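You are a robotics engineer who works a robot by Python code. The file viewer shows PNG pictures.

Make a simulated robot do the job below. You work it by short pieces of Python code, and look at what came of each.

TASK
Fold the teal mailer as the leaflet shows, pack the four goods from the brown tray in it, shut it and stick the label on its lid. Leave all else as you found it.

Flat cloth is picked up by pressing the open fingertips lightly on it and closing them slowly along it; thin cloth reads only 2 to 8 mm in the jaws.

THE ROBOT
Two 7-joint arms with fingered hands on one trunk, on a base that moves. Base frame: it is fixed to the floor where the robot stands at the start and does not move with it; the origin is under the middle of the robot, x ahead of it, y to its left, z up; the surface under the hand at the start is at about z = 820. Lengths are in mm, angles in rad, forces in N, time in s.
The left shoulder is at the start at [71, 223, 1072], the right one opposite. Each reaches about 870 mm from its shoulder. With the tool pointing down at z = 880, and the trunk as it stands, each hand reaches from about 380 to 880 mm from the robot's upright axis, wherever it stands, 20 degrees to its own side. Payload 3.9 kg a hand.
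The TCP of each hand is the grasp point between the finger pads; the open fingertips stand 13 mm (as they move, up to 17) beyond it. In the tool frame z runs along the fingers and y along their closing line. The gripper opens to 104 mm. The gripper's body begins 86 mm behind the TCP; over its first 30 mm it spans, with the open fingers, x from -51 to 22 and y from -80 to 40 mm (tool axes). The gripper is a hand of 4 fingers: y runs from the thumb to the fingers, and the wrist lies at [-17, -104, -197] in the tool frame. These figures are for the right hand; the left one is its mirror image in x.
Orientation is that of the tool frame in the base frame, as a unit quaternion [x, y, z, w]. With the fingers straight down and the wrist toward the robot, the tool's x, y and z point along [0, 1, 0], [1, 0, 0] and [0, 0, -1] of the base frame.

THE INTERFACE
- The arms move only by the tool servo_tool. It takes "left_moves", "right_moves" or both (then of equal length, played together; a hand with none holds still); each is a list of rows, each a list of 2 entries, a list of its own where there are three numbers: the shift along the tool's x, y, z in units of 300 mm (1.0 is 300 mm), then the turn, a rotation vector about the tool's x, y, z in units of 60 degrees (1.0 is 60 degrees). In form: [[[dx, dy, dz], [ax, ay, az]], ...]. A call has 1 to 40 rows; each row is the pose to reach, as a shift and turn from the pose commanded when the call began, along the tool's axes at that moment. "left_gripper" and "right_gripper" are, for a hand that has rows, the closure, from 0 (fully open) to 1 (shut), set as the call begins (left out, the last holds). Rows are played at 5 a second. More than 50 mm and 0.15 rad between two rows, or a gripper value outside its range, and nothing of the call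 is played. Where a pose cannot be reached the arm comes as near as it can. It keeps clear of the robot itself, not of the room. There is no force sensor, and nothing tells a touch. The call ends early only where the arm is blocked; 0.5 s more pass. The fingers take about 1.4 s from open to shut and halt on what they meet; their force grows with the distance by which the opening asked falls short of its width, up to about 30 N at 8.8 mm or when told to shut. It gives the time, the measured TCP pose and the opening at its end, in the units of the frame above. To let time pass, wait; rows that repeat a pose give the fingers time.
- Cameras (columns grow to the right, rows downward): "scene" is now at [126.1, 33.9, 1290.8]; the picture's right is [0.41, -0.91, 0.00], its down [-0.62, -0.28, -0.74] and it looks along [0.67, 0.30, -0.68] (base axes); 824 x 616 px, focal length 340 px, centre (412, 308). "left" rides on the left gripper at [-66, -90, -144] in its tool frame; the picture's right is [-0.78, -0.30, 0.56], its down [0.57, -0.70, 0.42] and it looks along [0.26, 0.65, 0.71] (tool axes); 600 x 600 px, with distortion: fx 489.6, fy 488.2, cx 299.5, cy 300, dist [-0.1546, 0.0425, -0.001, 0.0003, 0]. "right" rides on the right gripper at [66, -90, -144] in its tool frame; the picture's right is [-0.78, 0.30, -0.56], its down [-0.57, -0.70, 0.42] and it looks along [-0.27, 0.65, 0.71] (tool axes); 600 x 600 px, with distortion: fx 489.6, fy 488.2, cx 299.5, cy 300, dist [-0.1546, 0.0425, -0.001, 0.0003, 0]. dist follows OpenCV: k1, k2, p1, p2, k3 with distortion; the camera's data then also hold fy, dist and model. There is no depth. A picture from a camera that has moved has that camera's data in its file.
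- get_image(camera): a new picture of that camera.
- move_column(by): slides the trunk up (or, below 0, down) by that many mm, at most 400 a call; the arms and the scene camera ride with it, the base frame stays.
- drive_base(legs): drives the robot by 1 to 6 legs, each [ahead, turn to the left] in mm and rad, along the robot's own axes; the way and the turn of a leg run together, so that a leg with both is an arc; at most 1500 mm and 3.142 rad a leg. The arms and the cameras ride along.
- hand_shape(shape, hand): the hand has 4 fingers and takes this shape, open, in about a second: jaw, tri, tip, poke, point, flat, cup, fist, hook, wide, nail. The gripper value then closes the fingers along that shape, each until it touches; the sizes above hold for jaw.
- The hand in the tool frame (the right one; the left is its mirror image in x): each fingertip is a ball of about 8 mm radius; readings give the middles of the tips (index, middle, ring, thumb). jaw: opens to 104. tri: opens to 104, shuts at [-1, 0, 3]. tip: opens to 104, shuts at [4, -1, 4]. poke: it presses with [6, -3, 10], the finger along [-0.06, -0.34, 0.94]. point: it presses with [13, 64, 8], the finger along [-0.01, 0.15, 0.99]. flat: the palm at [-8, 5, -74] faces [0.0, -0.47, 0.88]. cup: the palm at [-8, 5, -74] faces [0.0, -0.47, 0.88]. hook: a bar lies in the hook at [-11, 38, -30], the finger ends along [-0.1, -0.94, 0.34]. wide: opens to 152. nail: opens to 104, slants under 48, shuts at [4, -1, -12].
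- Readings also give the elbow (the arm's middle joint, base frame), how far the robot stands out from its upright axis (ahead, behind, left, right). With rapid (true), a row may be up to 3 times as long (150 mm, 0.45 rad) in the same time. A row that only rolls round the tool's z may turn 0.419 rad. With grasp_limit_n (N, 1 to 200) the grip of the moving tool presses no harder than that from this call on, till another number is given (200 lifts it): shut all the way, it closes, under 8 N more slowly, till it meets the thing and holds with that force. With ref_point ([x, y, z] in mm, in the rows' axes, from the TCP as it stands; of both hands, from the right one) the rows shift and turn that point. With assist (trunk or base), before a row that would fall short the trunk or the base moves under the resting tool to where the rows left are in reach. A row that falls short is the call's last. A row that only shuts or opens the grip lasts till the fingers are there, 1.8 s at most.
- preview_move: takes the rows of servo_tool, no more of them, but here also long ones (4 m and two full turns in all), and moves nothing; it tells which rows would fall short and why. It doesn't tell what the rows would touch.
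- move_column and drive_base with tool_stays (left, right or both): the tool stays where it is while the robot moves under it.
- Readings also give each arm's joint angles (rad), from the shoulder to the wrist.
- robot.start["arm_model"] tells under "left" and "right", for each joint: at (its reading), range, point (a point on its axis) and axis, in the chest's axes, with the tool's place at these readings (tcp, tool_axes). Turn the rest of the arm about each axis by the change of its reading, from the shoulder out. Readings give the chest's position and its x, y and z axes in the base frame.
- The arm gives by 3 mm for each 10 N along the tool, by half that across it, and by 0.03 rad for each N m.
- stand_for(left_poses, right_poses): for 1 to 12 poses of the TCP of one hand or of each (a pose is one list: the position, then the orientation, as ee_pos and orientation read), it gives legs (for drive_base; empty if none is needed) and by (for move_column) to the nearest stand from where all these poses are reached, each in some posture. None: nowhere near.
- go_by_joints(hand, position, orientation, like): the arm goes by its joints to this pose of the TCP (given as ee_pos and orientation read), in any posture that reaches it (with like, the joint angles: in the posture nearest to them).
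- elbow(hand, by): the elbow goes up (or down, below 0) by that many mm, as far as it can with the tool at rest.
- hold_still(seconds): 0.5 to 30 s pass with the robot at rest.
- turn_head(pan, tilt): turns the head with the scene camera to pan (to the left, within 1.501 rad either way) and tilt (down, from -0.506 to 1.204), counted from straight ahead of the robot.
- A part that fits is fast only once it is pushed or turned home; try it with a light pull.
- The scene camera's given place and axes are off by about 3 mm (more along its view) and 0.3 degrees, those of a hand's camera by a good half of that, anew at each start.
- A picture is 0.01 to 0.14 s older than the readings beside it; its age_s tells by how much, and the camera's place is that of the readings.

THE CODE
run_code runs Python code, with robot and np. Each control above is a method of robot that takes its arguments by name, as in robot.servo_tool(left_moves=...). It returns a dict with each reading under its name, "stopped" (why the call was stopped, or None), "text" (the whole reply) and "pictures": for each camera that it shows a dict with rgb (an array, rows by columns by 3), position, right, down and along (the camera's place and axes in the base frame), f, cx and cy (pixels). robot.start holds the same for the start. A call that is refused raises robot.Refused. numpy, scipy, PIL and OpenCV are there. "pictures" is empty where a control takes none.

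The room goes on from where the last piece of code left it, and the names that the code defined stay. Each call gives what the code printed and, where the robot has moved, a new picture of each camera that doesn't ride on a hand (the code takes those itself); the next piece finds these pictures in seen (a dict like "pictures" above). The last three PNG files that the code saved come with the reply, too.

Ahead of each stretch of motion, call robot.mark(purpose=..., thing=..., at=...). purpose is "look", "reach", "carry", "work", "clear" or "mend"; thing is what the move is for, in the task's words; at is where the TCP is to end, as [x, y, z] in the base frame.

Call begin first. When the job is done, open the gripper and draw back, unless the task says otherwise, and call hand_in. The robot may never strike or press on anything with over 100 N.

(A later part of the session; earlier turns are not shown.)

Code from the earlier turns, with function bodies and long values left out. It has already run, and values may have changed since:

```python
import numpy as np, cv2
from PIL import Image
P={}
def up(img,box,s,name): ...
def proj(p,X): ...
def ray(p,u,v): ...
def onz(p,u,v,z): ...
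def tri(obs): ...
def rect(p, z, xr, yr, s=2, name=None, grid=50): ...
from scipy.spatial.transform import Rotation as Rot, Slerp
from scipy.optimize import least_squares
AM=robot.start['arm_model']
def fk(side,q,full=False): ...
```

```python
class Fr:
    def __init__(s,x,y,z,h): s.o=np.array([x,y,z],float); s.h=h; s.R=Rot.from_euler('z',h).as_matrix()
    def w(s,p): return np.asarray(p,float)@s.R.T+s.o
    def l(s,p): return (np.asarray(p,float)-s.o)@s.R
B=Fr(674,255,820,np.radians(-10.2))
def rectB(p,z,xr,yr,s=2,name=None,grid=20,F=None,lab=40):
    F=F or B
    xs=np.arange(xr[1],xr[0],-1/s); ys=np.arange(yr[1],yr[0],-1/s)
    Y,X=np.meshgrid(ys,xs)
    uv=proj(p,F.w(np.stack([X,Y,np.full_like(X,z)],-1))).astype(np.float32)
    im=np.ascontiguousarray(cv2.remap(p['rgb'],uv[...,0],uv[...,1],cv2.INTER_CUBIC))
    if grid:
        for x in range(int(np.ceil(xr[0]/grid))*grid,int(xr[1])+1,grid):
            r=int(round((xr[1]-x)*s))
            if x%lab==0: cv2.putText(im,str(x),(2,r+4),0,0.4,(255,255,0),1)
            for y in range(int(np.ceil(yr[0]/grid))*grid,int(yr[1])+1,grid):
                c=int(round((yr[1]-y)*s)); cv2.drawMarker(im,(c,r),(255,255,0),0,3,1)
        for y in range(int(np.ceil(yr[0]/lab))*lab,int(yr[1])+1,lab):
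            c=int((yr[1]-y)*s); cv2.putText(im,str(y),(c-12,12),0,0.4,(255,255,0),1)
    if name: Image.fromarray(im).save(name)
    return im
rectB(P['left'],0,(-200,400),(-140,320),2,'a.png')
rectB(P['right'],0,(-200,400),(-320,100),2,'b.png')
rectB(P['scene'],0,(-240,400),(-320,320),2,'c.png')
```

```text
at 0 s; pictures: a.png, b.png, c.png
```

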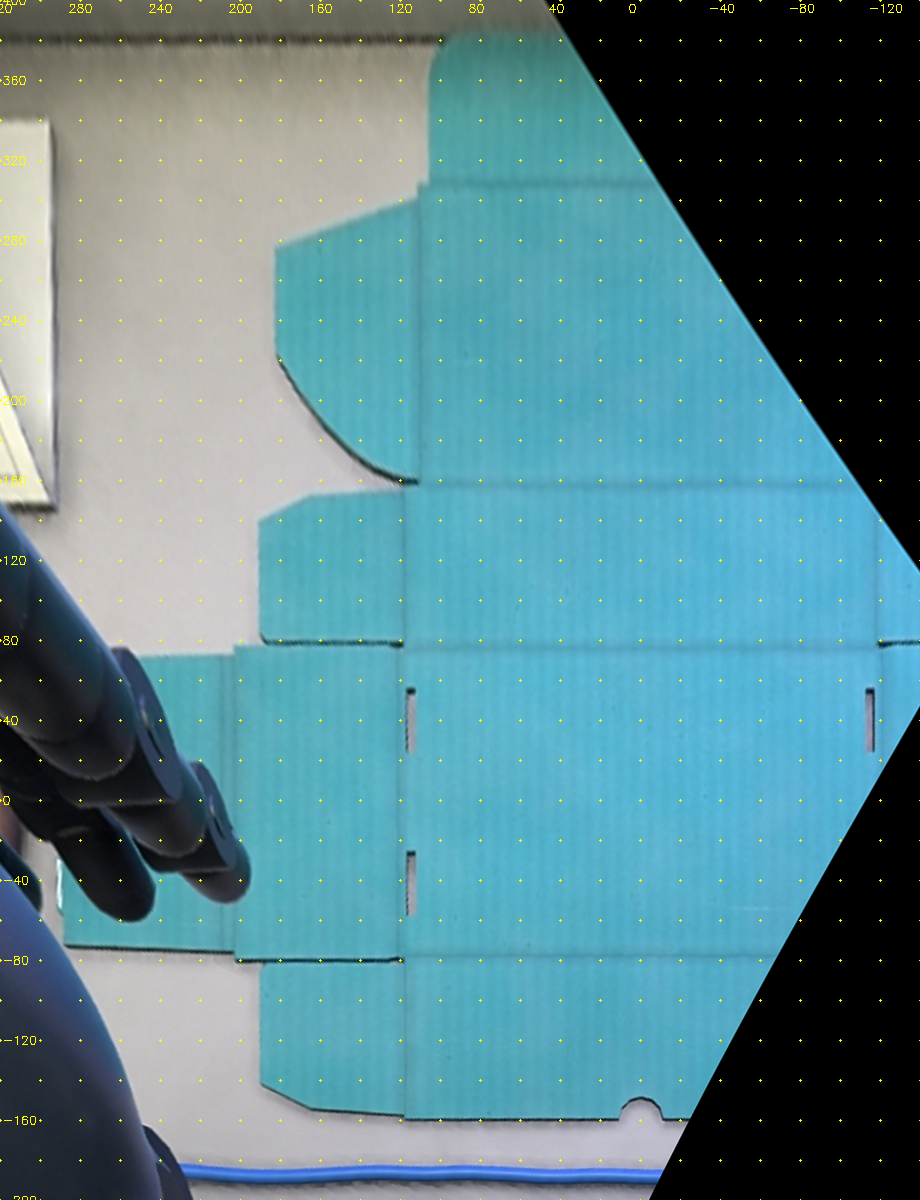

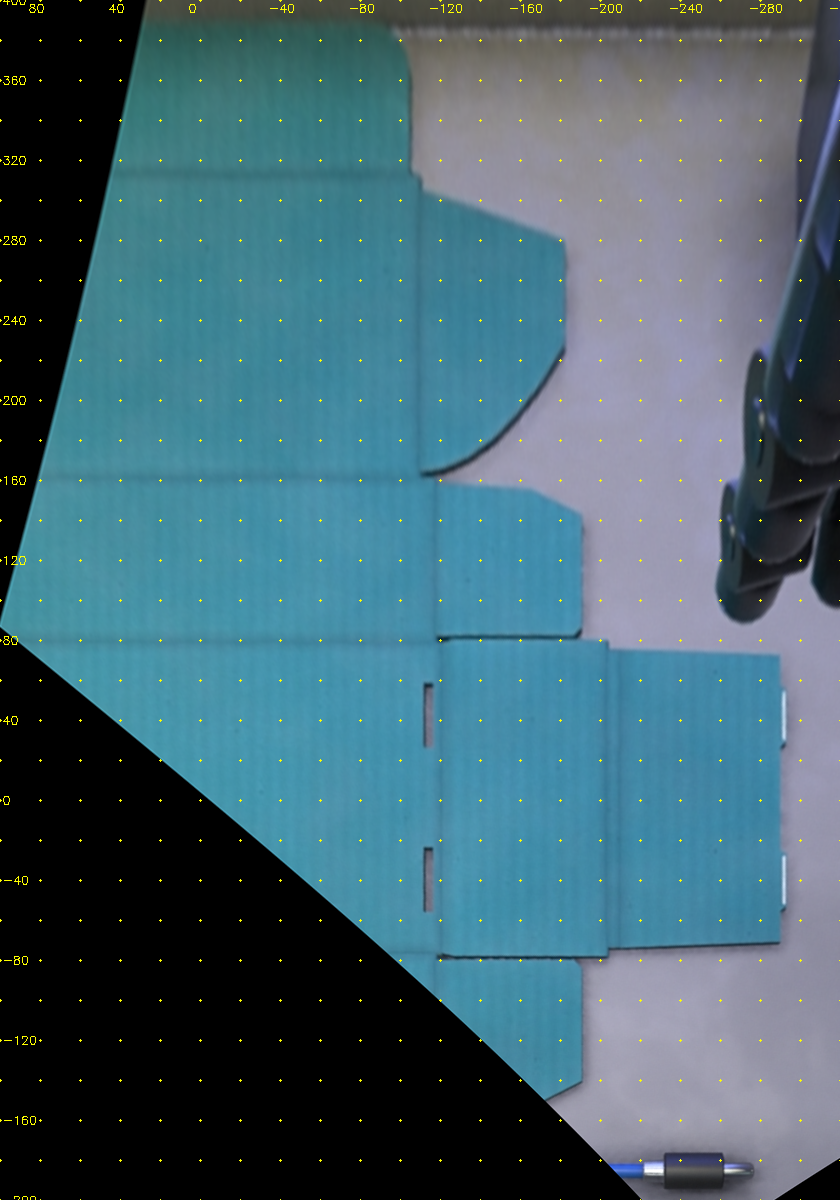

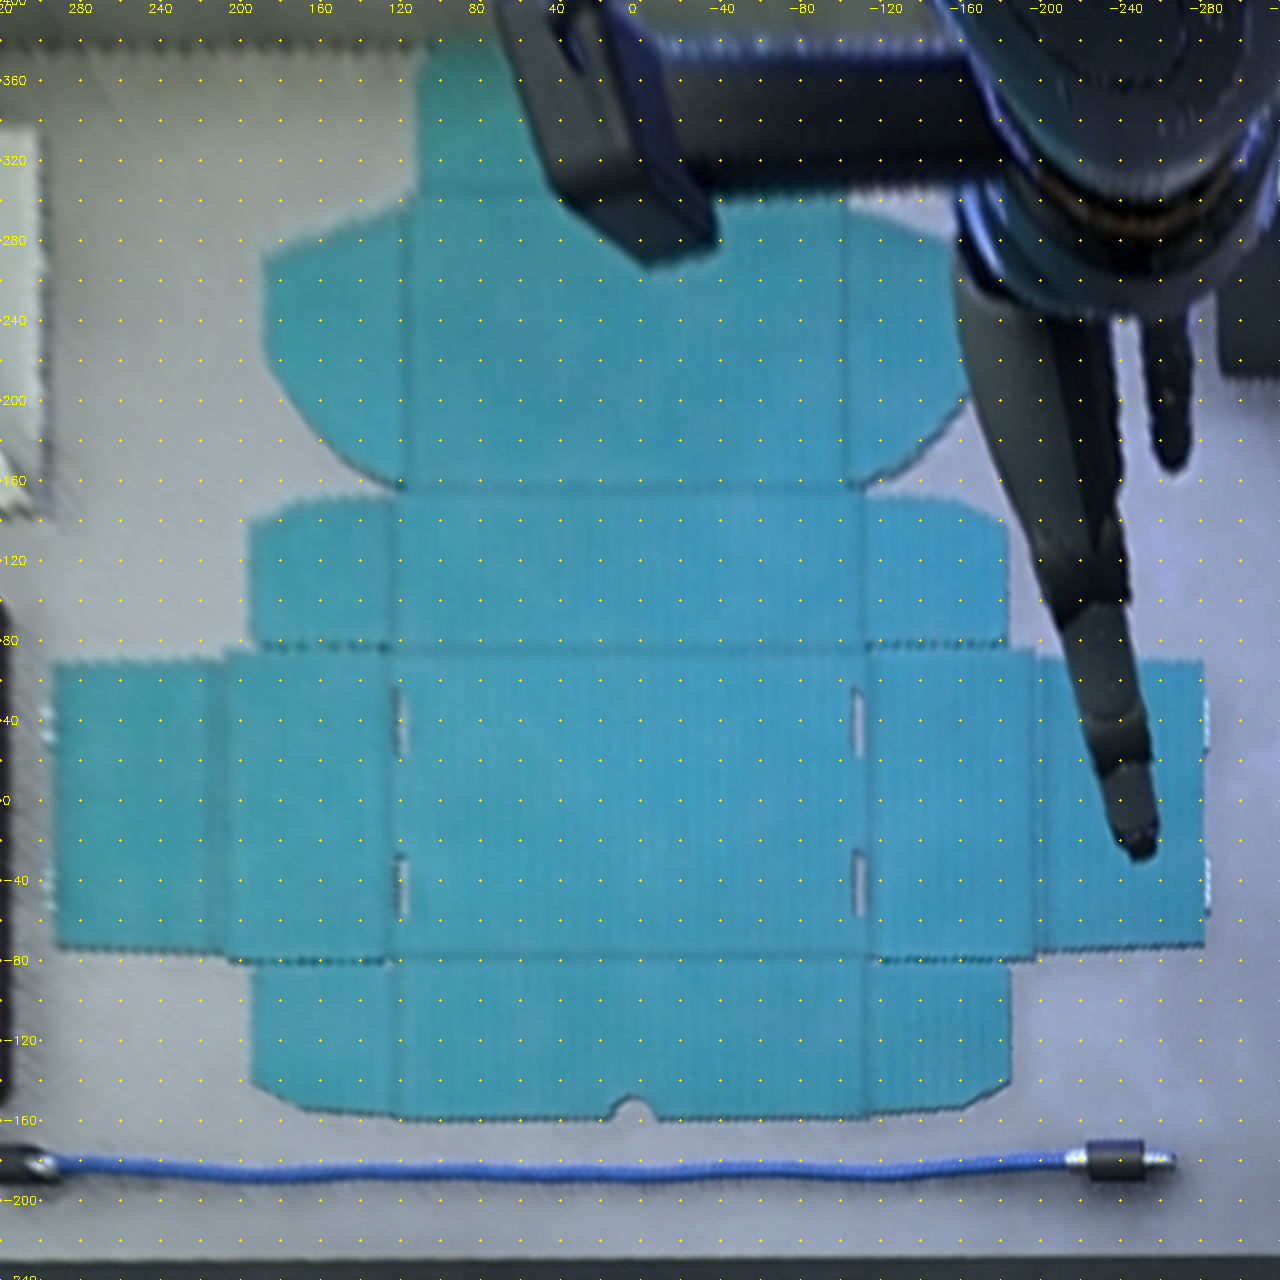

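```python
D2R=np.pi/180
R0=np.array([[0,1,0],[1,0,0],[0,0,-1.]])  # columns: tool x,y,z for fingers down
def ori(yaw=0,pitch=0,roll=0):
    # yaw: direction of tool y; pitch>0: tool z swings toward tool y; roll>0: tool z swings toward tool +x
    return Rot.from_euler('z',yaw*D2R).as_matrix()@R0@Rot.from_euler('x',-pitch*D2R).as_matrix()@Rot.from_euler('y',roll*D2R).as_matrix()
print(np.round(ori(0,30,0),2),np.round(ori(0,0,30),2))
LIM=np.array(AM['left']['range'])
def ik(side,pos,R,q0,iters=80,center=0.3):
    q=np.array(q0,float); mid=LIM.mean(1); hr=(LIM[:,1]-LIM[:,0])/2
    for it in range(iters):
        p,Rt,pts,axs=fk(side,q,True)
        e=np.r_[(pos-p)/300,Rot.from_matrix(R@Rt.T).as_rotvec()]
        J=np.vstack([np.cross(axs,p-pts).T/300,axs.T])
        Ji=J.T@np.linalg.inv(J@J.T+1e-3*np.eye(6))
        g=-((q-mid)/hr)**3/hr*center*(it<iters-10)
        dq=Ji@e+(np.eye(7)-np.linalg.pinv(J)@J)@g
        n=np.abs(dq).max()
        if n>0.3: dq*=0.3/n
        q=np.clip(q+dq,LIM[:,0],LIM[:,1])
    p,Rt=fk(side,q)
    err=np.linalg.norm(pos-p)+300*np.linalg.norm(Rot.from_matrix(R@Rt.T).as_rotvec())
    return q,err,np.minimum(q-LIM[:,0],LIM[:,1]-q).min()
qL=np.array(robot.start['left_joint angles']); qR=np.array(robot.start['right_joint angles'])
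poses={'front':([-140,60,10],0,15),'hold':([0,60,10],-60,0),'side':([0,275,10],-90,15),'sidein':([0,60,60],-90,0),'ear':([120,170,10],-90,15),'earup':([30,117,50],-90,0),'lidtop':([80,60,250],0,45),'mid0':([0,0,40],0,0),'horiz':([-60,100,50],0,50)}
import itertools
for dist,h in itertools.product([540,600],[0,120,240]):
    print('dist',dist,'h',h)
    for n,(p,yw,pt) in poses.items():
        out=[]
        for side,q0,sg in [('left',qL,1),('right',qR,-1)]:
            pc=np.array([p[0]+dist,sg*p[1],p[2]+820-1072-h])
            q,e,m=ik(side,pc,ori(sg*yw,pt),q0,50)
            out.append(f"{side[0]} e{e:4.0f} m{m:.2f} {np.round(q,1)}")
        print('  ',n.ljust(7),' | '.join(out))
```

```text
[[ 0.    0.87  0.5 ]
 [ 1.    0.    0.  ]
 [ 0.    0.5  -0.87]] [[ 0.    1.    0.  ]
 [ 0.87  0.    0.5 ]
 [ 0.5   0.   -0.87]]
dist 540 h 0
   front   l e   0 m0.06 [-0.1  0.2 -0.9  2.5 -0.6 -1.6  0.7] | r e   0 m0.03 [ 1.8  0.9 -1.8  2.5 -2.4  1.5 -1. ]
   hold    l e   0 m0.45 [ 0.8  0.9 -0.8  2.1  1.2 -1.1  0.1] | r e 155 m0.00 [ 1.   1.1 -1.   1.7 -1.6  0.9 -3. ]
   side    l e   0 m0.50 [ 0.5  1.1 -0.3  1.6  2.  -1.5 -1.2] | r e 594 m0.00 [ 0.7  0.8 -0.2  0.9 -1.4  1.7 -3. ]
   sidein  l e   0 m0.65 [ 1.   0.9 -0.8  1.9  1.7 -1.3 -0.6] | r e 368 m0.00 [ 1.   0.7 -0.6  1.4 -1.5  1.4 -3. ]
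   ear     l e   0 m0.51 [ 1.   0.7 -0.5  1.1  1.8 -1.5 -1.2] | r e 682 m0.00 [ 1.3  0.4 -1.4  0.  -0.5  1.6 -3. ]
   earup   l e   0 m0.67 [ 1.   1.  -0.7  1.7  1.8 -1.3 -0.7] | r e 432 m0.00 [ 1.   0.7 -0.6  1.2 -1.5  1.5 -3. ]
   lidtop  l e   0 m0.38 [ 0.9  0.7 -0.7  2.1 -0.1 -1.4  1.1] | r e   0 m0.24 [ 1.8  1.2 -1.4  2.1 -2.6  1.3 -1.6]
   mid0    l e   0 m0.41 [ 1.1  0.8 -1.2  2.1  0.7 -1.6  1.5] | r e   0 m0.71 [ 1.7  0.9 -1.6  1.8 -2.   1.2 -1.7]
   horiz   l e   0 m0.21 [-0.2  0.5 -0.7  2.3 -1.1 -0.9  1.2] | r e   0 m0.16 [ 2.3  0.2 -2.4  2.4 -2.6  1.7 -0.1]
dist 540 h 120
   front   l e   0 m0.29 [-0.2  0.4 -0.9  2.2 -0.7 -1.2  1. ] | r e   0 m0.15 [ 1.7  0.6 -2.1  2.3 -2.7  1.5 -0.7]
   hold    l e   0 m0.61 [ 0.6  0.8 -0.8  1.9  1.  -1.  -0.1] | r e 195 m0.00 [ 0.9  1.  -1.2  1.5 -1.6  0.7 -3. ]
   side    l e   0 m0.56 [ 0.4  0.9 -0.3  1.4  1.9 -1.5 -1.4] | r e 737 m0.00 [ 0.8  0.7 -0.6  0.4 -1.2  1.5 -3. ]
   sidein  l e   0 m0.73 [ 0.8  0.8 -0.8  1.8  1.5 -1.2 -0.7] | r e 429 m0.00 [ 0.8  0.7 -0.8  1.2 -1.5  1.3 -3. ]
   ear     l e   0 m0.55 [ 0.9  0.5 -0.4  0.7  1.7 -1.5 -1.5] | r e 739 m0.00 [ 1.1  0.5 -2.   0.2  0.2  1.3 -3. ]
   earup   l e   0 m0.77 [ 0.8  0.8 -0.8  1.6  1.6 -1.2 -0.9] | r e 500 m0.00 [ 0.9  0.7 -0.7  1.  -1.5  1.3 -3. ]
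   lidtop  l e   0 m0.47 [ 0.5  0.5 -0.7  2.  -0.5 -1.2  1.1] | r e   8 m0.00 [ 1.8  1.  -1.7  2.1 -2.9  1.3 -1.2]
   mid0    l e   0 m0.51 [ 0.7  0.5 -1.1  1.9  0.2 -1.5  1.3] | r e   0 m0.62 [ 1.5  0.7 -1.7  1.7 -2.2  1.1 -1.5]
   horiz   l e  17 m0.00 [-0.8 -0.4 -0.5  2.  -0.5  0.1 -0.1] | r e   0 m0.04 [ 1.9 -0.  -2.5  2.1 -2.7  1.9 -0.1]
dist 540 h 240
   front   l e   0 m0.65 [-0.2  0.4 -1.   1.9 -0.8 -1.   1.3] | r e   0 m0.03 [ 1.5  0.3 -2.3  1.9 -2.8  1.4 -0.5]
   hold    l e   0 m0.90 [ 0.5  0.6 -0.9  1.6  0.9 -0.8 -0.3] | r e 289 m0.00 [ 0.8  0.7 -1.2  1.2 -1.6  0.6 -3. ]
   side    l e   0 m0.57 [ 0.5  0.7 -0.4  1.   1.7 -1.4 -1.7] | r e 826 m0.00 [ 0.8  0.6 -1.4  0.2 -0.3  1.3 -3. ]
   sidein  l e   0 m0.93 [ 0.7  0.6 -0.9  1.5  1.4 -1.1 -0.9] | r e 524 m0.00 [ 0.8  0.5 -0.8  0.9 -1.5  1.1 -3. ]
   ear     l e  46 m0.51 [ 0.9  0.4 -0.4  0.5  1.6 -1.4 -1.7] | r e 838 m0.00 [ 1.1  0.5 -2.1  0.3  0.2  1.3 -3. ]
   earup   l e   0 m0.86 [ 0.7  0.6 -0.8  1.4  1.5 -1.1 -1.1] | r e 628 m0.00 [ 0.9  0.4 -0.8  0.5 -1.4  1.2 -3. ]
   lidtop  l e   0 m0.68 [ 0.3  0.4 -0.8  1.8 -0.8 -0.9  1.3] | r e   2 m0.00 [ 2.   0.5 -2.3  1.9 -2.9  1.4 -0.6]
   mid0    l e   0 m0.77 [ 0.5  0.4 -1.1  1.6 -0.  -1.2  1.2] | r e   0 m0.40 [ 1.3  0.5 -1.7  1.5 -2.5  1.  -1.5]
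   horiz   l e   0 m0.14 [-0.6 -0.3 -0.4  1.8  0.3  0.2 -0.6] | r e  21 m0.00 [ 1.5 -0.  -2.6  1.7 -2.9  1.9 -0.2]
dist 600 h 0
   front   l e   0 m0.16 [ 0.1  0.4 -0.8  2.4 -0.4 -1.6  0.9] | r e   0 m0.17 [ 1.6  1.  -1.6  2.3 -2.5  1.4 -1.3]
   hold    l e   0 m0.71 [ 0.9  0.8 -0.8  1.8  1.3 -1.1 -0.1] | r e 210 m0.00 [ 1.   0.9 -0.9  1.4 -1.5  1.  -3. ]
   side    l e   0 m0.43 [ 0.7  0.9 -0.4  1.3  1.9 -1.6 -1.3] | r e 719 m0.00 [ 1.2  0.7 -1.   0.1 -0.8  1.7 -3. ]
   sidein  l e   0 m0.68 [ 1.1  0.8 -0.8  1.6  1.7 -1.3 -0.7] | r e 432 m0.00 [ 1.1  0.6 -0.7  1.  -1.5  1.5 -3. ]
   ear     l e  21 m0.25 [ 1.3  0.4 -0.4  0.3  1.6 -1.6 -1.6] | r e 737 m0.00 [ 1.5  0.5 -2.6  0.3  0.7  1.5 -3. ]
   earup   l e   0 m0.61 [ 1.1  0.8 -0.8  1.4  1.8 -1.4 -0.9] | r e 513 m0.00 [ 1.2  0.6 -0.7  0.7 -1.4  1.5 -3. ]
   lidtop  l e   0 m0.58 [ 0.9  0.7 -0.8  1.9 -0.1 -1.3  1.1] | r e   0 m0.21 [ 1.8  1.1 -1.4  1.9 -2.6  1.1 -1.6]
   mid0    l e   0 m0.54 [ 1.2  0.7 -1.2  1.9  0.7 -1.5  1.4] | r e   0 m0.90 [ 1.7  0.8 -1.6  1.6 -2.   1.1 -1.9]
   horiz   l e   0 m0.35 [-0.   0.5 -0.7  2.2 -0.9 -0.9  1.2] | r e   0 m0.07 [ 2.2  0.4 -2.4  2.3 -2.8  1.6 -0.3]
dist 600 h 120
   front   l e   0 m0.40 [-0.   0.4 -0.9  2.1 -0.5 -1.2  1. ] | r e   0 m0.06 [ 1.5  0.8 -1.8  2.2 -2.8  1.4 -1.1]
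   hold    l e   0 m0.86 [ 0.7  0.7 -0.9  1.7  1.1 -1.  -0.2] | r e 265 m0.00 [ 0.9  0.8 -1.   1.2 -1.6  0.8 -3. ]
   side    l e   0 m0.48 [ 0.7  0.8 -0.4  1.   1.8 -1.5 -1.5] | r e 769 m0.00 [ 1.1  0.7 -1.7  0.4 -0.1  1.4 -3. ]
   sidein  l e   0 m0.78 [ 0.9  0.7 -0.8  1.5  1.6 -1.2 -0.8] | r e 501 m0.00 [ 1.   0.5 -0.8  0.8 -1.5  1.3 -3. ]
   ear     l e  50 m0.35 [ 1.1  0.4 -0.4  0.4  1.6 -1.5 -1.6] | r e 778 m0.00 [ 1.2  0.4 -2.2  0.   0.3  1.5 -3. ]
   earup   l e   0 m0.71 [ 0.9  0.7 -0.8  1.3  1.6 -1.3 -1. ] | r e 630 m0.00 [ 1.2  0.4 -0.9  0.2 -1.3  1.4 -3. ]
   lidtop  l e   0 m0.67 [ 0.6  0.5 -0.7  1.8 -0.4 -1.1  1.2] | r e  12 m0.00 [ 1.8  1.  -1.7  1.9 -2.9  1.2 -1.3]
   mid0    l e   0 m0.64 [ 0.8  0.5 -1.1  1.7  0.4 -1.4  1.3] | r e   0 m0.70 [ 1.5  0.7 -1.7  1.5 -2.2  1.  -1.7]
   horiz   l e   0 m0.68 [-0.1  0.4 -0.7  1.8 -1.4 -0.7  1.7] | r e   0 m0.04 [ 1.9  0.1 -2.5  2.  -2.8  1.7 -0.2]
dist 600 h 240
   front   l e   0 m0.75 [-0.1  0.4 -0.9  1.8 -0.7 -0.9  1.3] | r e   1 m0.00 [ 1.5  0.4 -2.2  1.8 -2.9  1.3 -0.7]
   hold    l e   0 m0.92 [ 0.6  0.5 -0.9  1.3  1.1 -0.8 -0.4] | r e 382 m0.00 [ 0.8  0.5 -1.   0.8 -1.5  0.7 -3. ]
   side    l e  17 m0.15 [ 1.   0.5 -0.3  0.2  1.6 -1.5 -2. ] | r e 832 m0.00 [ 1.   0.6 -1.9  0.3  0.   1.4 -3. ]
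   sidein  l e   0 m0.88 [ 0.8  0.5 -0.8  1.2  1.5 -1.1 -1.1] | r e 670 m0.00 [ 1.1  0.2 -1.2  0.1 -1.   1.2 -3. ]
   ear     l e 102 m0.39 [ 1.   0.3 -0.4  0.4  1.6 -1.3 -1.7] | r e 885 m0.00 [ 1.1  0.3 -2.4  0.   0.6  1.5 -3. ]
   earup   l e   0 m0.80 [ 0.8  0.5 -0.7  1.   1.5 -1.2 -1.3] | r e 697 m0.00 [ 1.1  0.3 -1.6  0.2 -0.5  1.2 -3. ]
   lidtop  l e   0 m0.81 [ 0.4  0.4 -0.8  1.6 -0.7 -0.9  1.3] | r e   7 m0.00 [ 2.   0.5 -2.3  1.7 -2.9  1.2 -0.6]
   mid0    l e   0 m0.74 [ 0.6  0.3 -1.1  1.4  0.1 -1.1  1.2] | r e   0 m0.52 [ 1.3  0.5 -1.7  1.2 -2.3  0.8 -1.6]
   horiz   l e   0 m0.06 [-0.4 -0.3 -0.3  1.6  0.2  0.2 -0.6] | r e  33 m0.00 [ 1.5 -0.  -2.6  1.6 -2.9  1.7 -0.2]
at 0 s; pictures: none, as the robot has not moved
```

```python
S=dict(robot.start)
def upd(r):
    for k,v in r.items():
        if k not in('pictures','text'): S[k]=v
    if r.get('stopped'): print('STOPPED',r['stopped'])
    return r
robot.mark(purpose='look',thing='floor on the way to the teal mailer',at=S['left_ee_pos'])
r=upd(robot.turn_head(pan=1.45,tilt=0.6))
print(r['text'])
```

```text
clock: 1.7
left_ee_pos: [444.4, 412.9, 1000.9]
left_orientation: [0.707, 0.707, 0.0, 0.001]
left_grip_width: 103.8
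left_shape: jaw
left_fingertips: [[-11.8, 58.7, 2.8], [11.5, 59.6, 3.5], [34.8, 60.4, 0.1], [0.3, -60.5, 1.2]]
left_joint angles: [0.049, 1.03, 0.579, 2.314, 1.173, -1.801, 0.401]
left_elbow: [105.9, 478.5, 940.6]
right_ee_pos: [505.9, 14.8, 988.7]
right_orientation: [0.707, 0.707, 0.0, 0.0]
right_grip_width: 103.6
right_shape: jaw
right_fingertips: [[11.7, 59.0, 4.1], [-10.9, 59.7, 4.4], [-34.7, 58.9, 0.4], [-0.5, -60.3, 0.7]]
right_joint angles: [1.546, 0.852, -1.025, 1.855, -1.988, 1.627, -1.871]
right_elbow: [348.1, -337.1, 1139.6]
trunk travel left (down, up): [-525.0, 415.0]
robot x, y, heading: [-2.6, 1.4, 0.003]
stands out: [582.0, 235.0, 555.0, 403.0]
chest position: [0.2, -0.6, 1072.4]
chest axes: [[1.0, 0.0, -0.0001], [0.0, 1.0, -0.0001], [0.0001, 0.0001, 1.0]]
head pan, tilt: [1.45, 0.602]
at 2 s; pictures: scene
```

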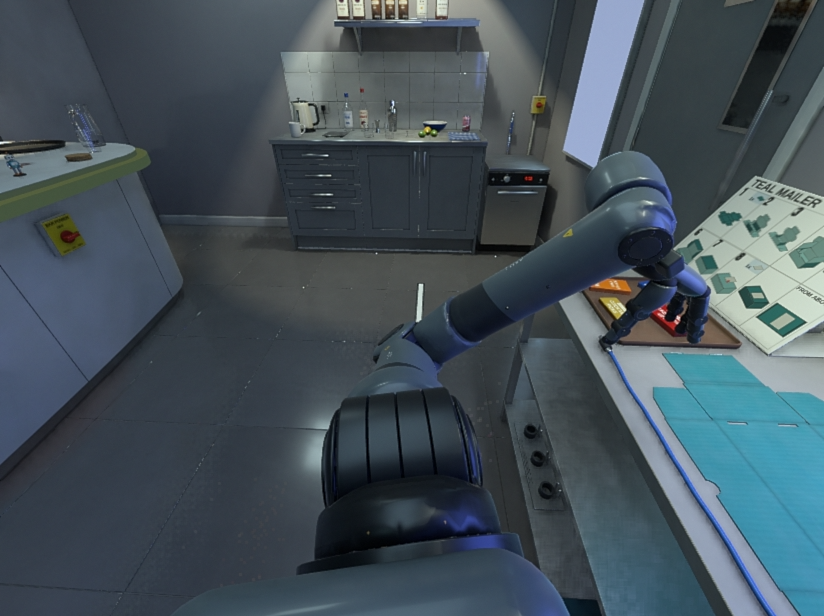

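```python
P['scene_b']=seen['scene']
robot.mark(purpose='reach',thing='teal mailer',at=[float(v) for v in B.w([-100,400,310])])
r=upd(robot.move_column(by=130))
# plan: turn a, straight d, arc of radius 60 back to the blank's heading
x0,y0,h0=S['robot x, y, heading']
goal=B.w([-552,0,0])[:2]
def endp(v):
    a,d=v; h=h0+a; p=np.array([x0,y0])+d*np.array([np.cos(h),np.sin(h)])
    t=B.h-h; L=60*abs(t); rr=L/t
    p=p+rr*np.array([np.sin(h+t)-np.sin(h),-np.cos(h+t)+np.cos(h)])
    return p-goal
a,d=least_squares(endp,[1.3,300]).x
t=B.h-(h0+a); legs=[[0,float(a)],[float(d),0],[float(60*abs(t)),float(t)]]
print(legs,goal)
r=upd(robot.drive_base(legs=legs))
r=upd(robot.turn_head(pan=0,tilt=0.8))
print(r['text'])
```

```text
[[0, 1.3607808211119337], [311.27762329115086, 0], [92.50826428892131, -1.5418044048153552]] [130.7240244  352.75077666]
clock: 15.2
left_ee_pos: [643.9, 676.0, 1132.0]
left_orientation: [0.768, 0.641, -0.001, 0.0]
left_grip_width: 103.8
left_shape: jaw
left_fingertips: [[-11.8, 58.7, 2.8], [11.5, 59.6, 3.5], [34.8, 60.4, 0.1], [0.3, -60.5, 1.2]]
left_joint angles: [0.051, 1.031, 0.579, 2.314, 1.175, -1.803, 0.403]
left_elbow: [323.1, 798.4, 1069.8]
right_ee_pos: [630.4, 273.5, 1117.6]
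right_orientation: [0.768, 0.64, 0.0, 0.0]
right_grip_width: 103.6
right_shape: jaw
right_fingertips: [[11.7, 59.0, 4.1], [-10.9, 59.7, 4.4], [-34.7, 60.2, 0.2], [-0.5, -60.3, 0.7]]
right_joint angles: [1.55, 0.853, -1.026, 1.857, -1.986, 1.625, -1.871]
right_elbow: [414.8, -45.7, 1268.4]
trunk travel left (down, up): [-654.0, 286.0]
robot x, y, heading: [130.3, 346.6, -0.185]
stands out: [582.0, 235.0, 556.0, 404.0]
chest position: [131.5, 349.1, 1201.5]
chest axes: [[0.9835, -0.1809, -0.0002], [0.1809, 0.9835, -0.0001], [0.0002, 0.0001, 1.0]]
head pan, tilt: [0.002, 0.801]
at 15 s; pictures: scene
```

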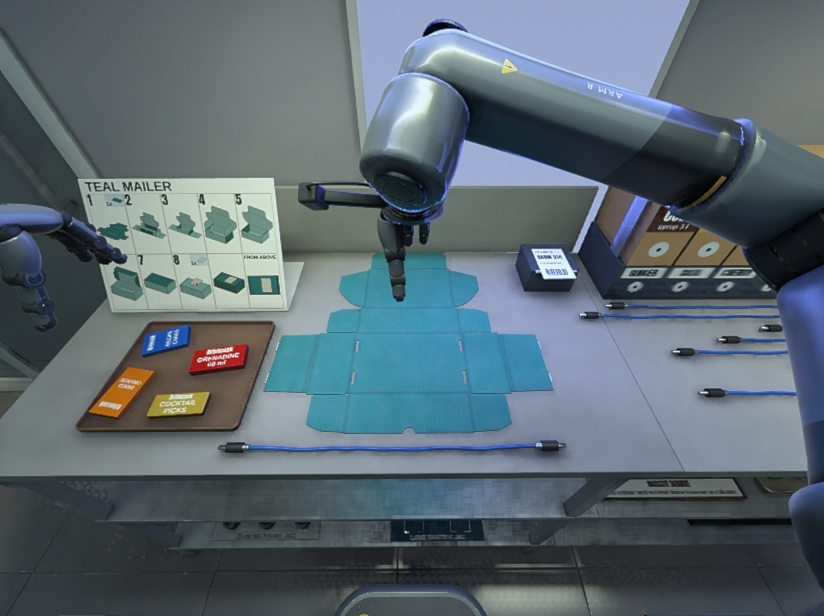

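```python
def snap(cams=('scene','left','right'),tag=None):
    out={}
    for c in cams:
        r=robot.get_image(camera=c); out[c]=r['pictures'][c]
        for k,v in r.items():
            if k not in('pictures','text'): S[k]=v
    if tag: HIST[tag]=out
    return out
HIST={'0':dict(P)}
P=snap(tag='1')
up(P['scene']['rgb'],(75,170,305,320),6,'a.png')
Image.fromarray(np.hstack([P['left']['rgb'],P['right']['rgb']])).save('b.png')
rectB(P['scene'],0,(-240,400),(-420,680),1.3,'c.png')
```

```text
at 15 s; pictures: a.png, b.png, c.png
```

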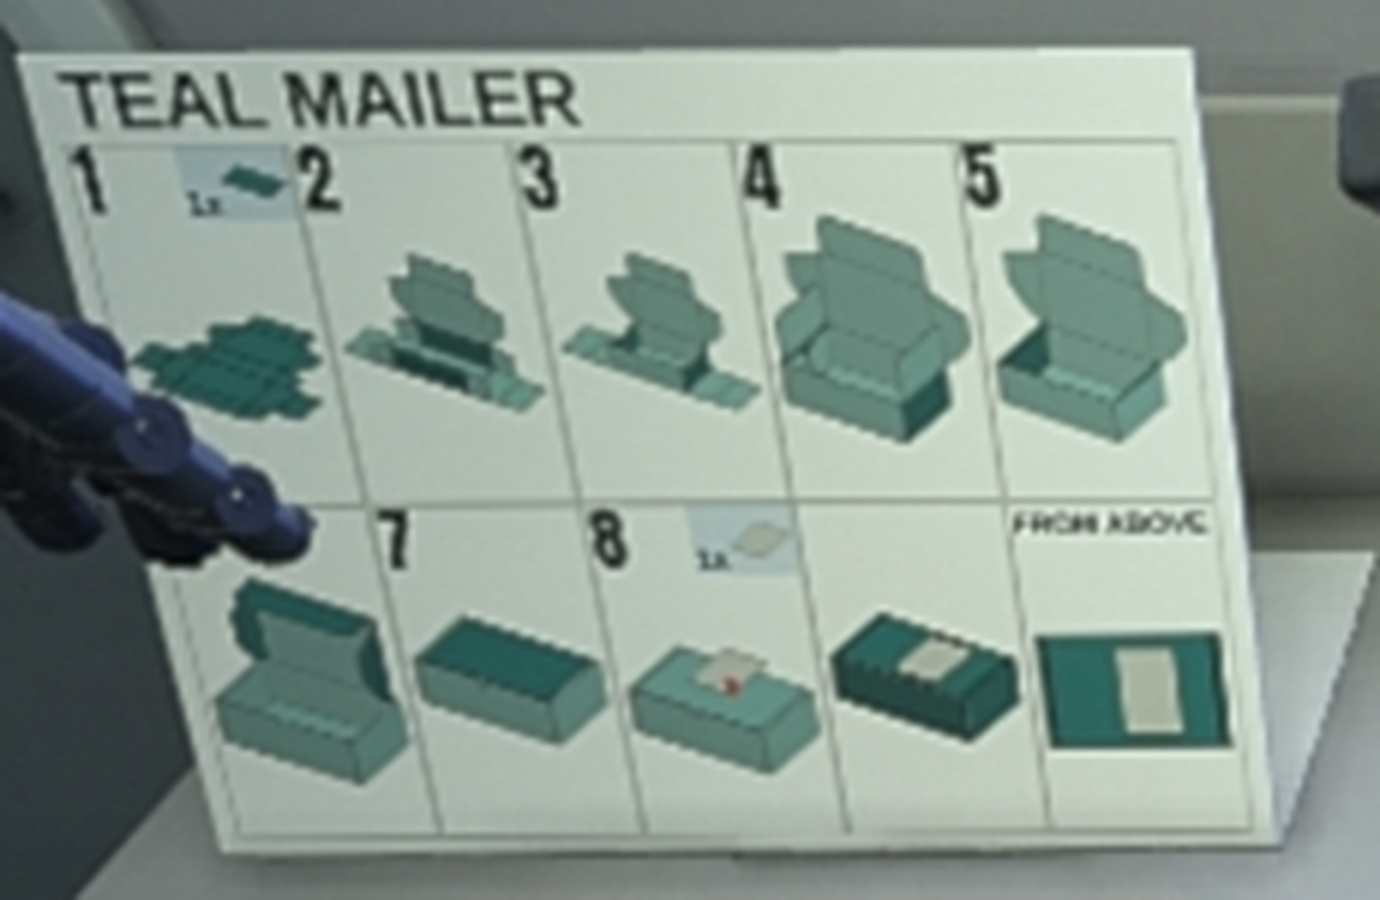

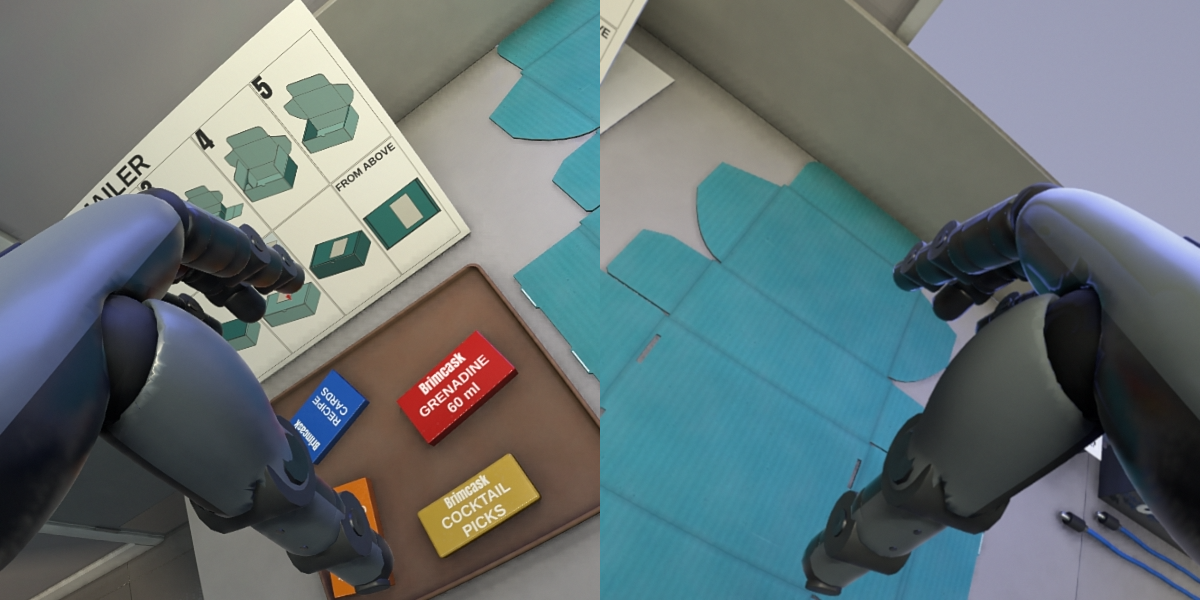

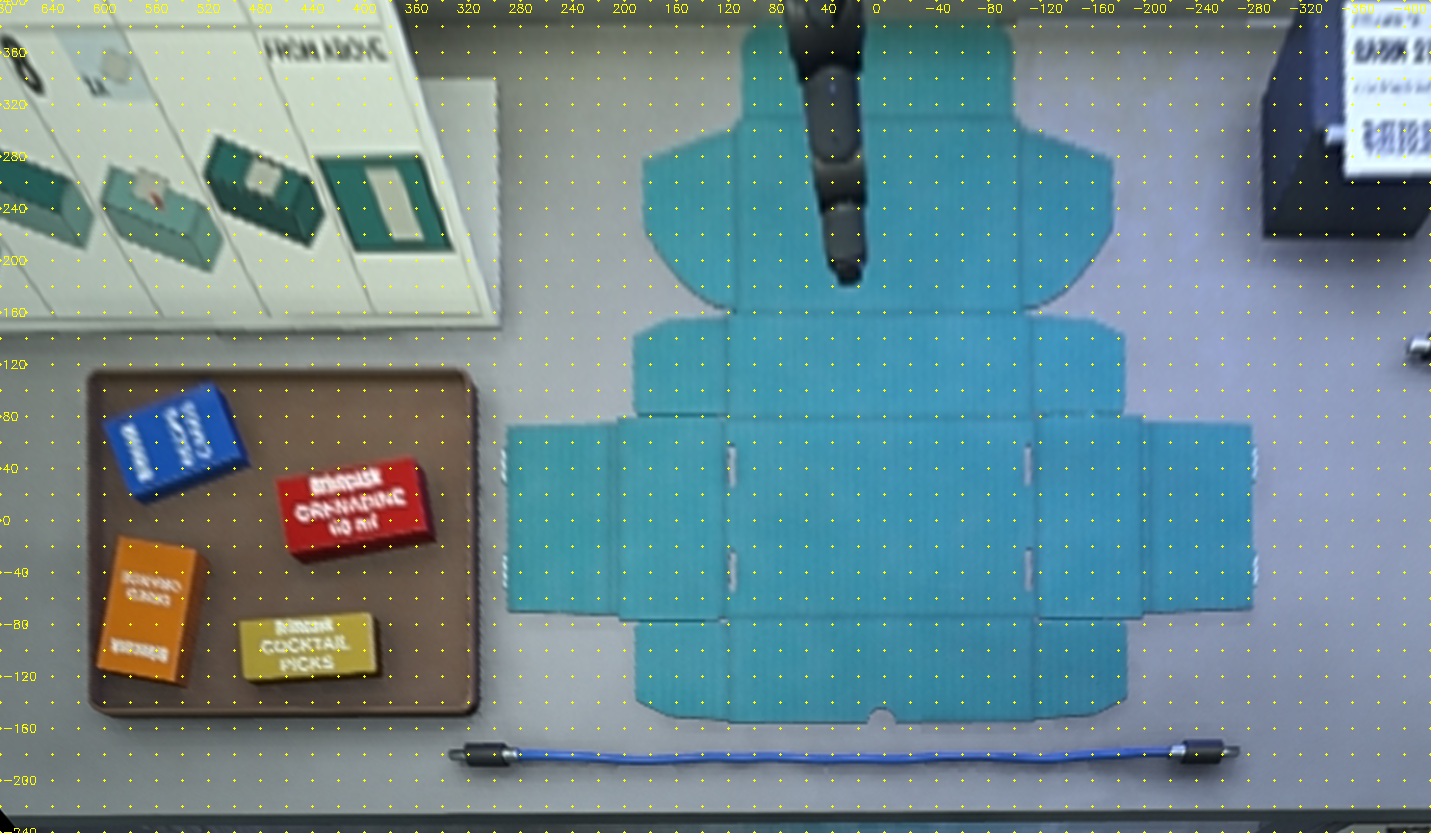

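```python
from scipy.ndimage import map_coordinates, gaussian_filter
def mir(poly,sx=1,sy=1): return [(sx*x,sy*y) for x,y in poly]
ear=[(80,117.5),(80,187),(83,190),(141,190),(154.5,165),(157,117.5)]
wing=[(161,110),(163,122),(172,141),(191,161),(224,182),(278,182),(303,110)]
PAN={ # name:(parent, hinge point, hinge axis, polygon)
'base':(None,None,None,[(-77.5,-120),(77.5,-120),(77.5,120),(-77.5,120)]),
'F':('base',(-77.5,0),(0,1),[(-77.5,117.5),(-159,117.5),(-159,10),(-149,0),(-159,-10),(-159,-117.5),(-77.5,-117.5)]),
'K':('base',(77.5,0),(0,-1),[(77.5,117.5),(159.5,117.5),(159.5,-117.5),(77.5,-117.5)]),
'lid':('K',(159.5,0),(0,-1),[(159.5,110),(310.5,110),(310.5,-110),(159.5,-110)]),
'tuck':('lid',(310.5,0),(0,-1),[(310.5,105.5),(366,105.5),(380,100),(386,86),(386,-86),(380,-100),(366,-105.5),(310.5,-105.5)])}
for s,sg in (('L',1),('R',-1)):
    PAN['eF'+s]=('F',(0,sg*117.5),(sg,0),mir(ear,-1,sg))
    PAN['eK'+s]=('K',(0,sg*117.5),(sg,0),mir(ear,1,sg))
    PAN['w'+s]=('lid',(0,sg*110),(sg,0),mir(wing,1,sg))
    PAN['s'+s]=('base',(0,sg*120),(sg,0),mir([(79,120),(79,203),(-79,203),(-79,120)],1,sg))
    PAN['p'+s]=('s'+s,(0,sg*203),(sg,0),mir([(74.7,203),(74.5,210),(-74.5,210),(-74.7,203)],1,sg))
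    PAN['i'+s]=('p'+s,(0,sg*210),(sg,0),mir([(74.5,210),(72,289),(-72,289),(-74.5,210)],1,sg))
def panT(ang):
    T={}
    for n,(par,hp,ax,poly) in PAN.items():
        if par is None: T[n]=(np.eye(3),np.zeros(3)); continue
        Rp,tp=T[par]; Ri=Rot.from_rotvec(np.array([*ax,0.])*ang.get(n,0)*D2R).as_matrix(); h=np.array([*hp,0.])
        T[n]=(Rp@Ri,Rp@(h-Ri@h)+tp)
    return T
def ppt(ang,n,xy,dz=0):
    R,t=panT(ang)[n]; return R@np.array([xy[0],xy[1],dz],float)+t
def overlay(p,ang,F=None,box=None,s=2,name=None,pts=(),only=None):
    F=F or B; T=panT(ang); H,W=p['rgb'].shape[:2]; box=box or (0,0,W,H)
    im=np.array(Image.fromarray(p['rgb']).crop(box).resize((int((box[2]-box[0])*s),int((box[3]-box[1])*s)),Image.LANCZOS))
    tf=lambda uv:((uv+0.5-np.array(box[:2]))*s-0.5)
    for n,(par,hp,ax,poly) in PAN.items():
        if only is not None and n not in only: continue
        R,t=T[n]; V=np.array([[x,y,0] for x,y in poly+poly[:1]],float)@R.T+t
        for a,b in zip(V[:-1],V[1:]):
            L=max(2,int(np.linalg.norm(b-a)/4)); uv=tf(proj(p,F.w(np.linspace(a,b,L))))
            for u,v in uv:
                if abs(u)<5000: cv2.circle(im,(int(round(u)),int(round(v))),1,(255,60,0),-1)
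    for X in pts:
        u,v=tf(proj(p,X)); 
        if abs(u)<5000: cv2.drawMarker(im,(int(round(u)),int(round(v))),(255,255,0),0,9,1)
    if name: Image.fromarray(im).save(name)
    return im
def corr(p,c):
    # c: shift (cam axes) and turn (cam axes)
    q=dict(p); M=np.stack([p['right'],p['down'],p['along']],1)
    U,_,Vt=np.linalg.svd(M); M=U@Vt
    q['position']=p['position']+M@c[:3]; M2=M@Rot.from_rotvec(c[3:]).as_matrix()
    q['right'],q['down'],q['along']=M2.T; return q
def teal(p):
    im=p['rgb'].astype(float)+3; return gaussian_filter((im[...,1]-im[...,0])/(im[...,1]+im[...,0]+30),0.6)
# outer outline segments of the flat blank (with outward side given by order)
segs=[]
for sy in (1,-1):
    for a,b in [((-159,15),(-159,115)),((-157,120),(-154.5,163)),((-140,190),(-85,190)),((140,190),(85,190)),((154.5,163),(156,140)),((226,182),(276,182)),((279,179),(302,113)),((315,105.5),(360,105.5)),((74.4,213),(72,287)),((-74.4,213),(-72,287)),((-22,289),(22,289)),((58,289),(70,289)),((-58,289),(-70,289))]:
        segs.append((np.array([a[0],sy*a[1],0.]),np.array([b[0],sy*b[1],0.])))
def edgeobs(p,F,segs,rng=6):
    tl=teal(p); lum=p['rgb'].astype(float).mean(2); H,W=tl.shape; out=[]
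    for k,(a,b) in enumerate(segs):
        L=max(3,int(np.linalg.norm(b-a)/5))
        for X in np.linspace(a,b,L):
            uv=proj(p,F.w(X)); t=proj(p,F.w(X+(b-a)/np.linalg.norm(b-a)))-uv
            if not(8<uv[0]<W-8 and 8<uv[1]<H-8): continue
            n=np.array([-t[1],t[0]])/np.linalg.norm(t); ss=np.arange(-rng,rng+.01,.25)
            c=[uv[1]+ss*n[1],uv[0]+ss*n[0]]
            pr=map_coordinates(tl,c,order=1); lm=map_coordinates(lum,c,order=1)
            lo,hi=sorted([pr[:3].mean(),pr[-3:].mean()])
            if hi<0.2 or lo>0.06 or min(lm[0],lm[-1])<80: continue
            i=np.where(np.diff(np.sign(pr-(lo+hi)/2)))[0]
            if len(i)!=1: continue
            out.append((k,X,uv+n*(ss[i[0]]+.125),n))
    return out
views=[('scene',HIST['0']['scene']),('scene',HIST['0']['scene_b']),('scene',HIST['1']['scene']),('left',HIST['0']['left']),('left',HIST['1']['left']),('right',HIST['0']['right']),('right',HIST['1']['right'])]
CN=['scene','left','right']
x=np.zeros(4+18+6*len(views)+2)
def unpack(x):
    F=Fr(674+x[0],255+x[1],820+x[2],np.radians(-10.2)+x[3])
    ps=[corr(p,x[4+6*CN.index(c):10+6*CN.index(c)]+x[22+6*i:28+6*i]) for i,(c,p) in enumerate(views)]
    return F,ps,np.array([1+x[-2],1+x[-1],1])
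sig=np.r_[[20,20,10,.1],[2,2,3,.004,.004,.004],[1.2,1.2,1.8,.002,.002,.002]*2,[.6,.6,.6,.001,.001,.001]*len(views),.02,.02]
for it in range(3):
    F,ps,sc=unpack(x)
    obs=[edgeobs(p,F,[(a*sc,b*sc) for a,b in segs],7 if it==0 else 4) for p in ps]
    A=[(np.array([o[1]/sc for o in ob]),np.array([o[2] for o in ob]),np.array([o[3] for o in ob])) for ob in obs]
    def res(x):
        F,ps,sc=unpack(x); r=[x/sig]
        for p,(X,uv,n) in zip(ps,A):
            if len(X): r.append(((proj(p,F.w(X*sc))-uv)*n).sum(1)/1.5)
        return np.concatenate(r)
    x=least_squares(res,x,x_scale=sig,loss='soft_l1').x
    print([len(o) for o in obs],np.round(x[:4],3),np.round(x[-2:],4),np.std(res(x)[len(x):])*1.5)
print(np.round(x[4:22].reshape(3,6)*[1,1,1,1e3,1e3,1e3],1)); print(np.round(x[22:-2].reshape(-1,6)*[1,1,1,1e3,1e3,1e3],1))
F,ps,sc=unpack(x)
overlay(ps[2],{},F,(240,230,580,460),4,'a.png');
```

```text
[182, 106, 246, 109, 69, 100, 67] [-1.851 -0.135  1.605  0.002] [-0.007  -0.0028] 0.4304421143295751
[205, 105, 242, 104, 69, 96, 67] [-1.99  -0.048  1.559  0.002] [-0.0072 -0.0026] 0.23637898539093044
[204, 105, 242, 104, 69, 96, 67] [-1.981 -0.063  1.539  0.002] [-0.0072 -0.0026] 0.2388805196751652
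[[ 0.7  0.3 -8.7 -0.9  4.2  0.6]
 [ 0.  -0.6  0.1 -0.4  0.  -0.2]
 [-0.7 -0.1  0.9 -0.5 -0.5 -0.8]]
[[ 0.1  0.   0.1 -0.1  0.5 -0.1]
 [-0.1 -0.   0.  -0.1 -0.3 -0.1]
 [-0.   0.  -0.2  0.1  0.1  0.2]
 [ 0.  -0.2 -0.   0.1 -0.  -0.2]
 [-0.   0.1  0.  -0.2  0.   0.1]
 [-0.3 -0.1 -0.2 -0.2 -0.3  0. ]
 [ 0.1  0.   0.3  0.1  0.2 -0.2]]
at 15 s; pictures: a.png
```

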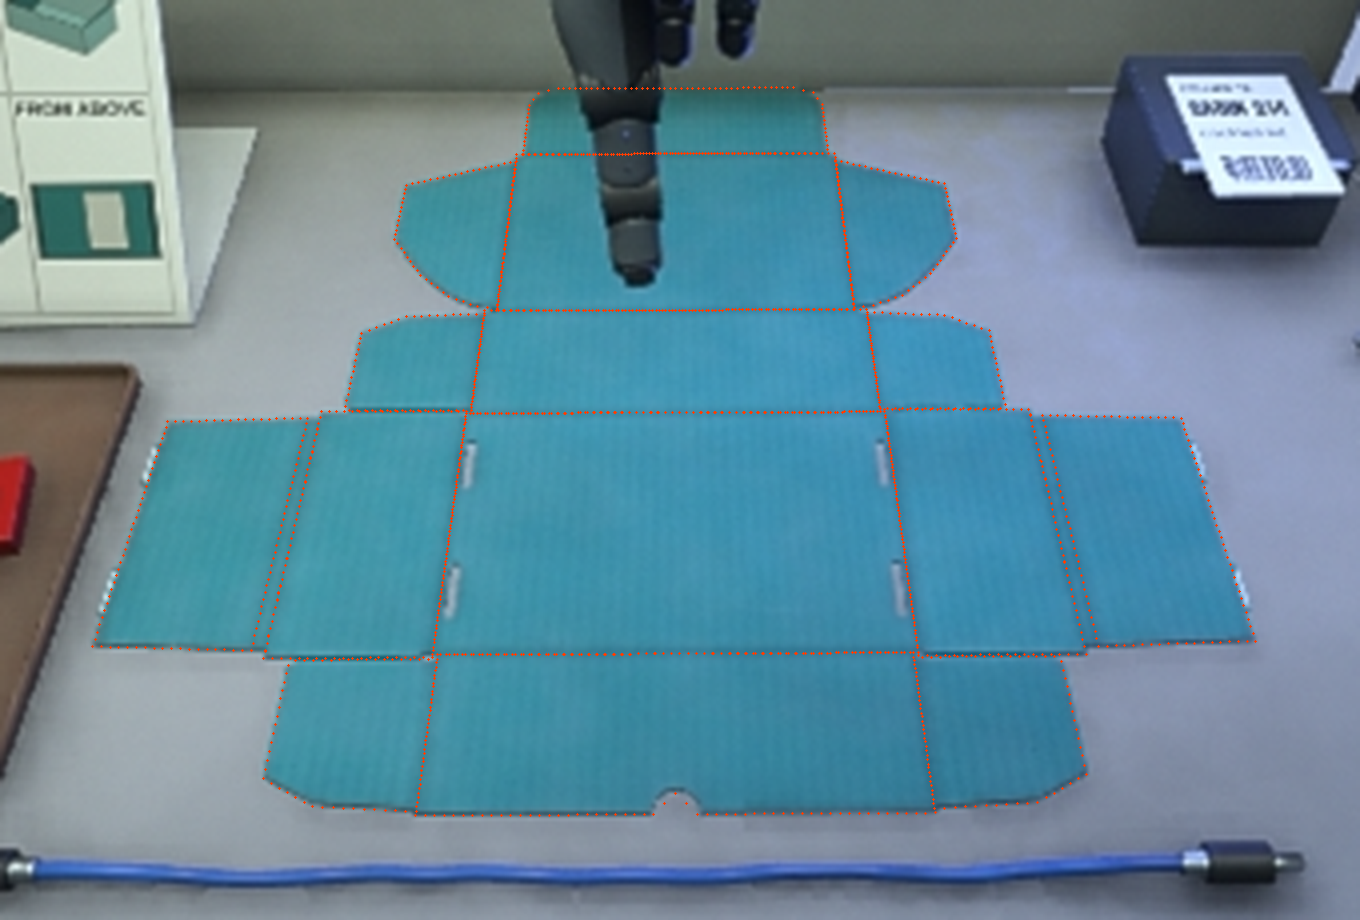

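```python
CAL={c:x[4+6*i:10+6*i].copy() for i,c in enumerate(CN)}
B=F; B0=Fr(*B.o,B.h)
PAN={n:(par,None if hp is None else (hp[0]*sc[0],hp[1]*sc[1]),ax,[(a*sc[0],b*sc[1]) for a,b in poly]) for n,(par,hp,ax,poly) in PAN.items()}
print(B.o,np.degrees(B.h))
def snap(cams=('scene','left','right'),tag=None):
    out={}
    for c in cams:
        r=robot.get_image(camera=c); out[c]=corr(r['pictures'][c],CAL[c])
        for k,v in r.items():
            if k not in('pictures','text'): S[k]=v
    if tag: HIST[tag]=out; HIST[tag+'S']=dict(S)
    return out
def meas(side): return np.array(S[side+'_ee_pos'],float),Rot.from_quat(S[side+'_orientation']).as_matrix()
CMD={s:meas(s) for s in('left','right')}
def bp(p,R,F=None):  # pose in blank frame -> world
    F=F or B; return F.w(p),F.R@R
def at(pt_tool,p,R,F=None): # pose that puts a tool point at p (blank frame)
    return bp(np.asarray(p,float)-R@np.asarray(pt_tool,float),R,F)
def line(a,b,step=35,rot=0.12,ease=True):
    d=np.linalg.norm(b[0]-a[0]); rv=Rot.from_matrix(a[1].T@b[1]).as_rotvec(); 
    n=max(1,int(np.ceil(max(d/step,np.linalg.norm(rv)/rot)-1e-6)))
    return [(a[0]+(b[0]-a[0])*t,a[1]@Rot.from_rotvec(rv*t).as_matrix()) for t in np.arange(1,n+1)/n]
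def via(side,wps,step=35,rot=0.12,start=None):
    a=start or CMD[side]; out=[]
    for w in wps:
        st=w[2] if len(w)>2 else step
        out+=line(a,w,st,rot); a=w[:2]
    return out
def rows(c,ps):
    return [[[float(v) for v in c[1].T@(p-c[0])/300],[float(v) for v in Rot.from_matrix(c[1].T@R).as_rotvec()/(60*D2R)]] for p,R in ps]
def stat(sides=('left','right')):
    for s in sides:
        p,R=meas(s); c=CMD[s]
        print(s[0],'tcp',np.round(B.l(p),1),'err',np.round(B.R.T@(p-c[0]),1),'rot',np.round(B.R.T@Rot.from_matrix(R@c[1].T).as_rotvec()/D2R,1),'w',S[s+'_grip_width'],'q',np.round(S[s+'_joint angles'],2))
        print('   tips',S[s+'_fingertips'],'\n   inB',np.round(B.l(np.array(S[s+'_fingertips'])@R.T+p),1).tolist())
def go(left=None,right=None,lg=None,rg=None,quiet=False,**kw):
    n=max(len(left or []),len(right or [])); PS={}
    for s,ps in(('left',left),('right',right)):
        if ps: PS[s]=list(ps)+[ps[-1]]*(n-len(ps))
    for i in range(0,n,40):
        a=dict(kw)
        for s in PS: a[s+'_moves']=rows(CMD[s],PS[s][i:i+40])
        if lg is not None and 'left' in PS: a['left_gripper']=float(lg)
        if rg is not None and 'right' in PS: a['right_gripper']=float(rg)
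        r=upd(robot.servo_tool(**a))
        for s in PS: CMD[s]=PS[s][i:i+40][-1]
        if r['stopped']:
            print(r['text'][:600])
            for s in PS: CMD[s]=meas(s)
            stat(tuple(PS)); raise RuntimeError('stopped')
    if not quiet: stat(tuple(PS))
    return r
def prev(left=None,right=None):
    a={}; n=max(len(left or []),len(right or []))
    for s,ps in(('left',left),('right',right)):
        if ps:
            ps=list(ps)+[ps[-1]]*(n-len(ps))
            if n>40: ps=[ps[int(round(i))] for i in np.linspace(0,n-1,40)]
            a[s+'_moves']=rows(CMD[s],ps)
    r=robot.preview_move(**a); t=r['text']; print(t[:t.find('clock')] if 'clock' in t[20:] else t[:900]); return r
def mark(purpose,thing,pose): robot.mark(purpose=purpose,thing=thing,at=[float(v) for v in pose[0]])
def chestpose(pose):
    C=np.array(S['chest axes']).T; return C.T@(pose[0]-np.array(S['chest position'])),C.T@pose[1]
tg=bp([-135,-70,150],ori(0,15))
q,e,m=ik('right',*chestpose(tg),[-0.2,0.4,-0.9,2.2,-0.7,-1.2,1.0]); print(q,e,m)
mark('reach','front wall of the teal mailer',tg)
r=upd(robot.go_by_joints(hand='right',position=[float(v) for v in tg[0]],orientation=[float(v) for v in Rot.from_matrix(tg[1]).as_quat()],like=[float(v) for v in q]))
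CMD['right']=tg
r=upd(robot.hand_shape(shape='nail',hand='right'))
stat(); print(S['clock'])
P=snap(tag='2'); Image.fromarray(P['right']['rgb']).save('a.png')
```

```text
[672.01872276 254.93686399 821.53937427] -10.1051276790865
[-0.11866288  0.1468007  -0.86281007  2.44921437 -0.61419118 -1.55836635
  0.610493  ] 5.009086615223155e-13 0.06405563119322144
l tcp [-101.7  409.8  310.5] err [-0.1  0.2  0. ] rot [0. 0. 0.] w 103.8 q [ 0.05  1.03  0.58  2.31  1.18 -1.8   0.4 ]
   tips [[-11.8, 58.7, 2.8], [11.5, 59.6, 3.5], [34.8, 60.4, 0.1], [0.3, -60.5, 1.2]] 
   inB [[-43.0, 397.8, 307.6], [-42.1, 421.1, 306.9], [-41.2, 444.4, 310.2], [-162.2, 410.3, 309.3]]
r tcp [-134.9  -69.6  150.8] err [0.1 0.4 0.8] rot [ 0.1 -0.1  0.2] w 98.3 q [ 2.42  0.64 -2.2   2.44 -2.28  1.07 -0.63]
   tips [[12.9, 58.4, 3.0], [-10.8, -3.3, -44.6], [-29.8, -6.9, -48.2], [-0.5, -60.3, 0.7]] 
   inB [[-77.8, -56.5, 163.1], [-149.7, -80.5, 193.0], [-154.0, -99.5, 195.5], [-192.9, -70.3, 134.4]]
18.5
at 19 s; pictures: scene, a.png
```

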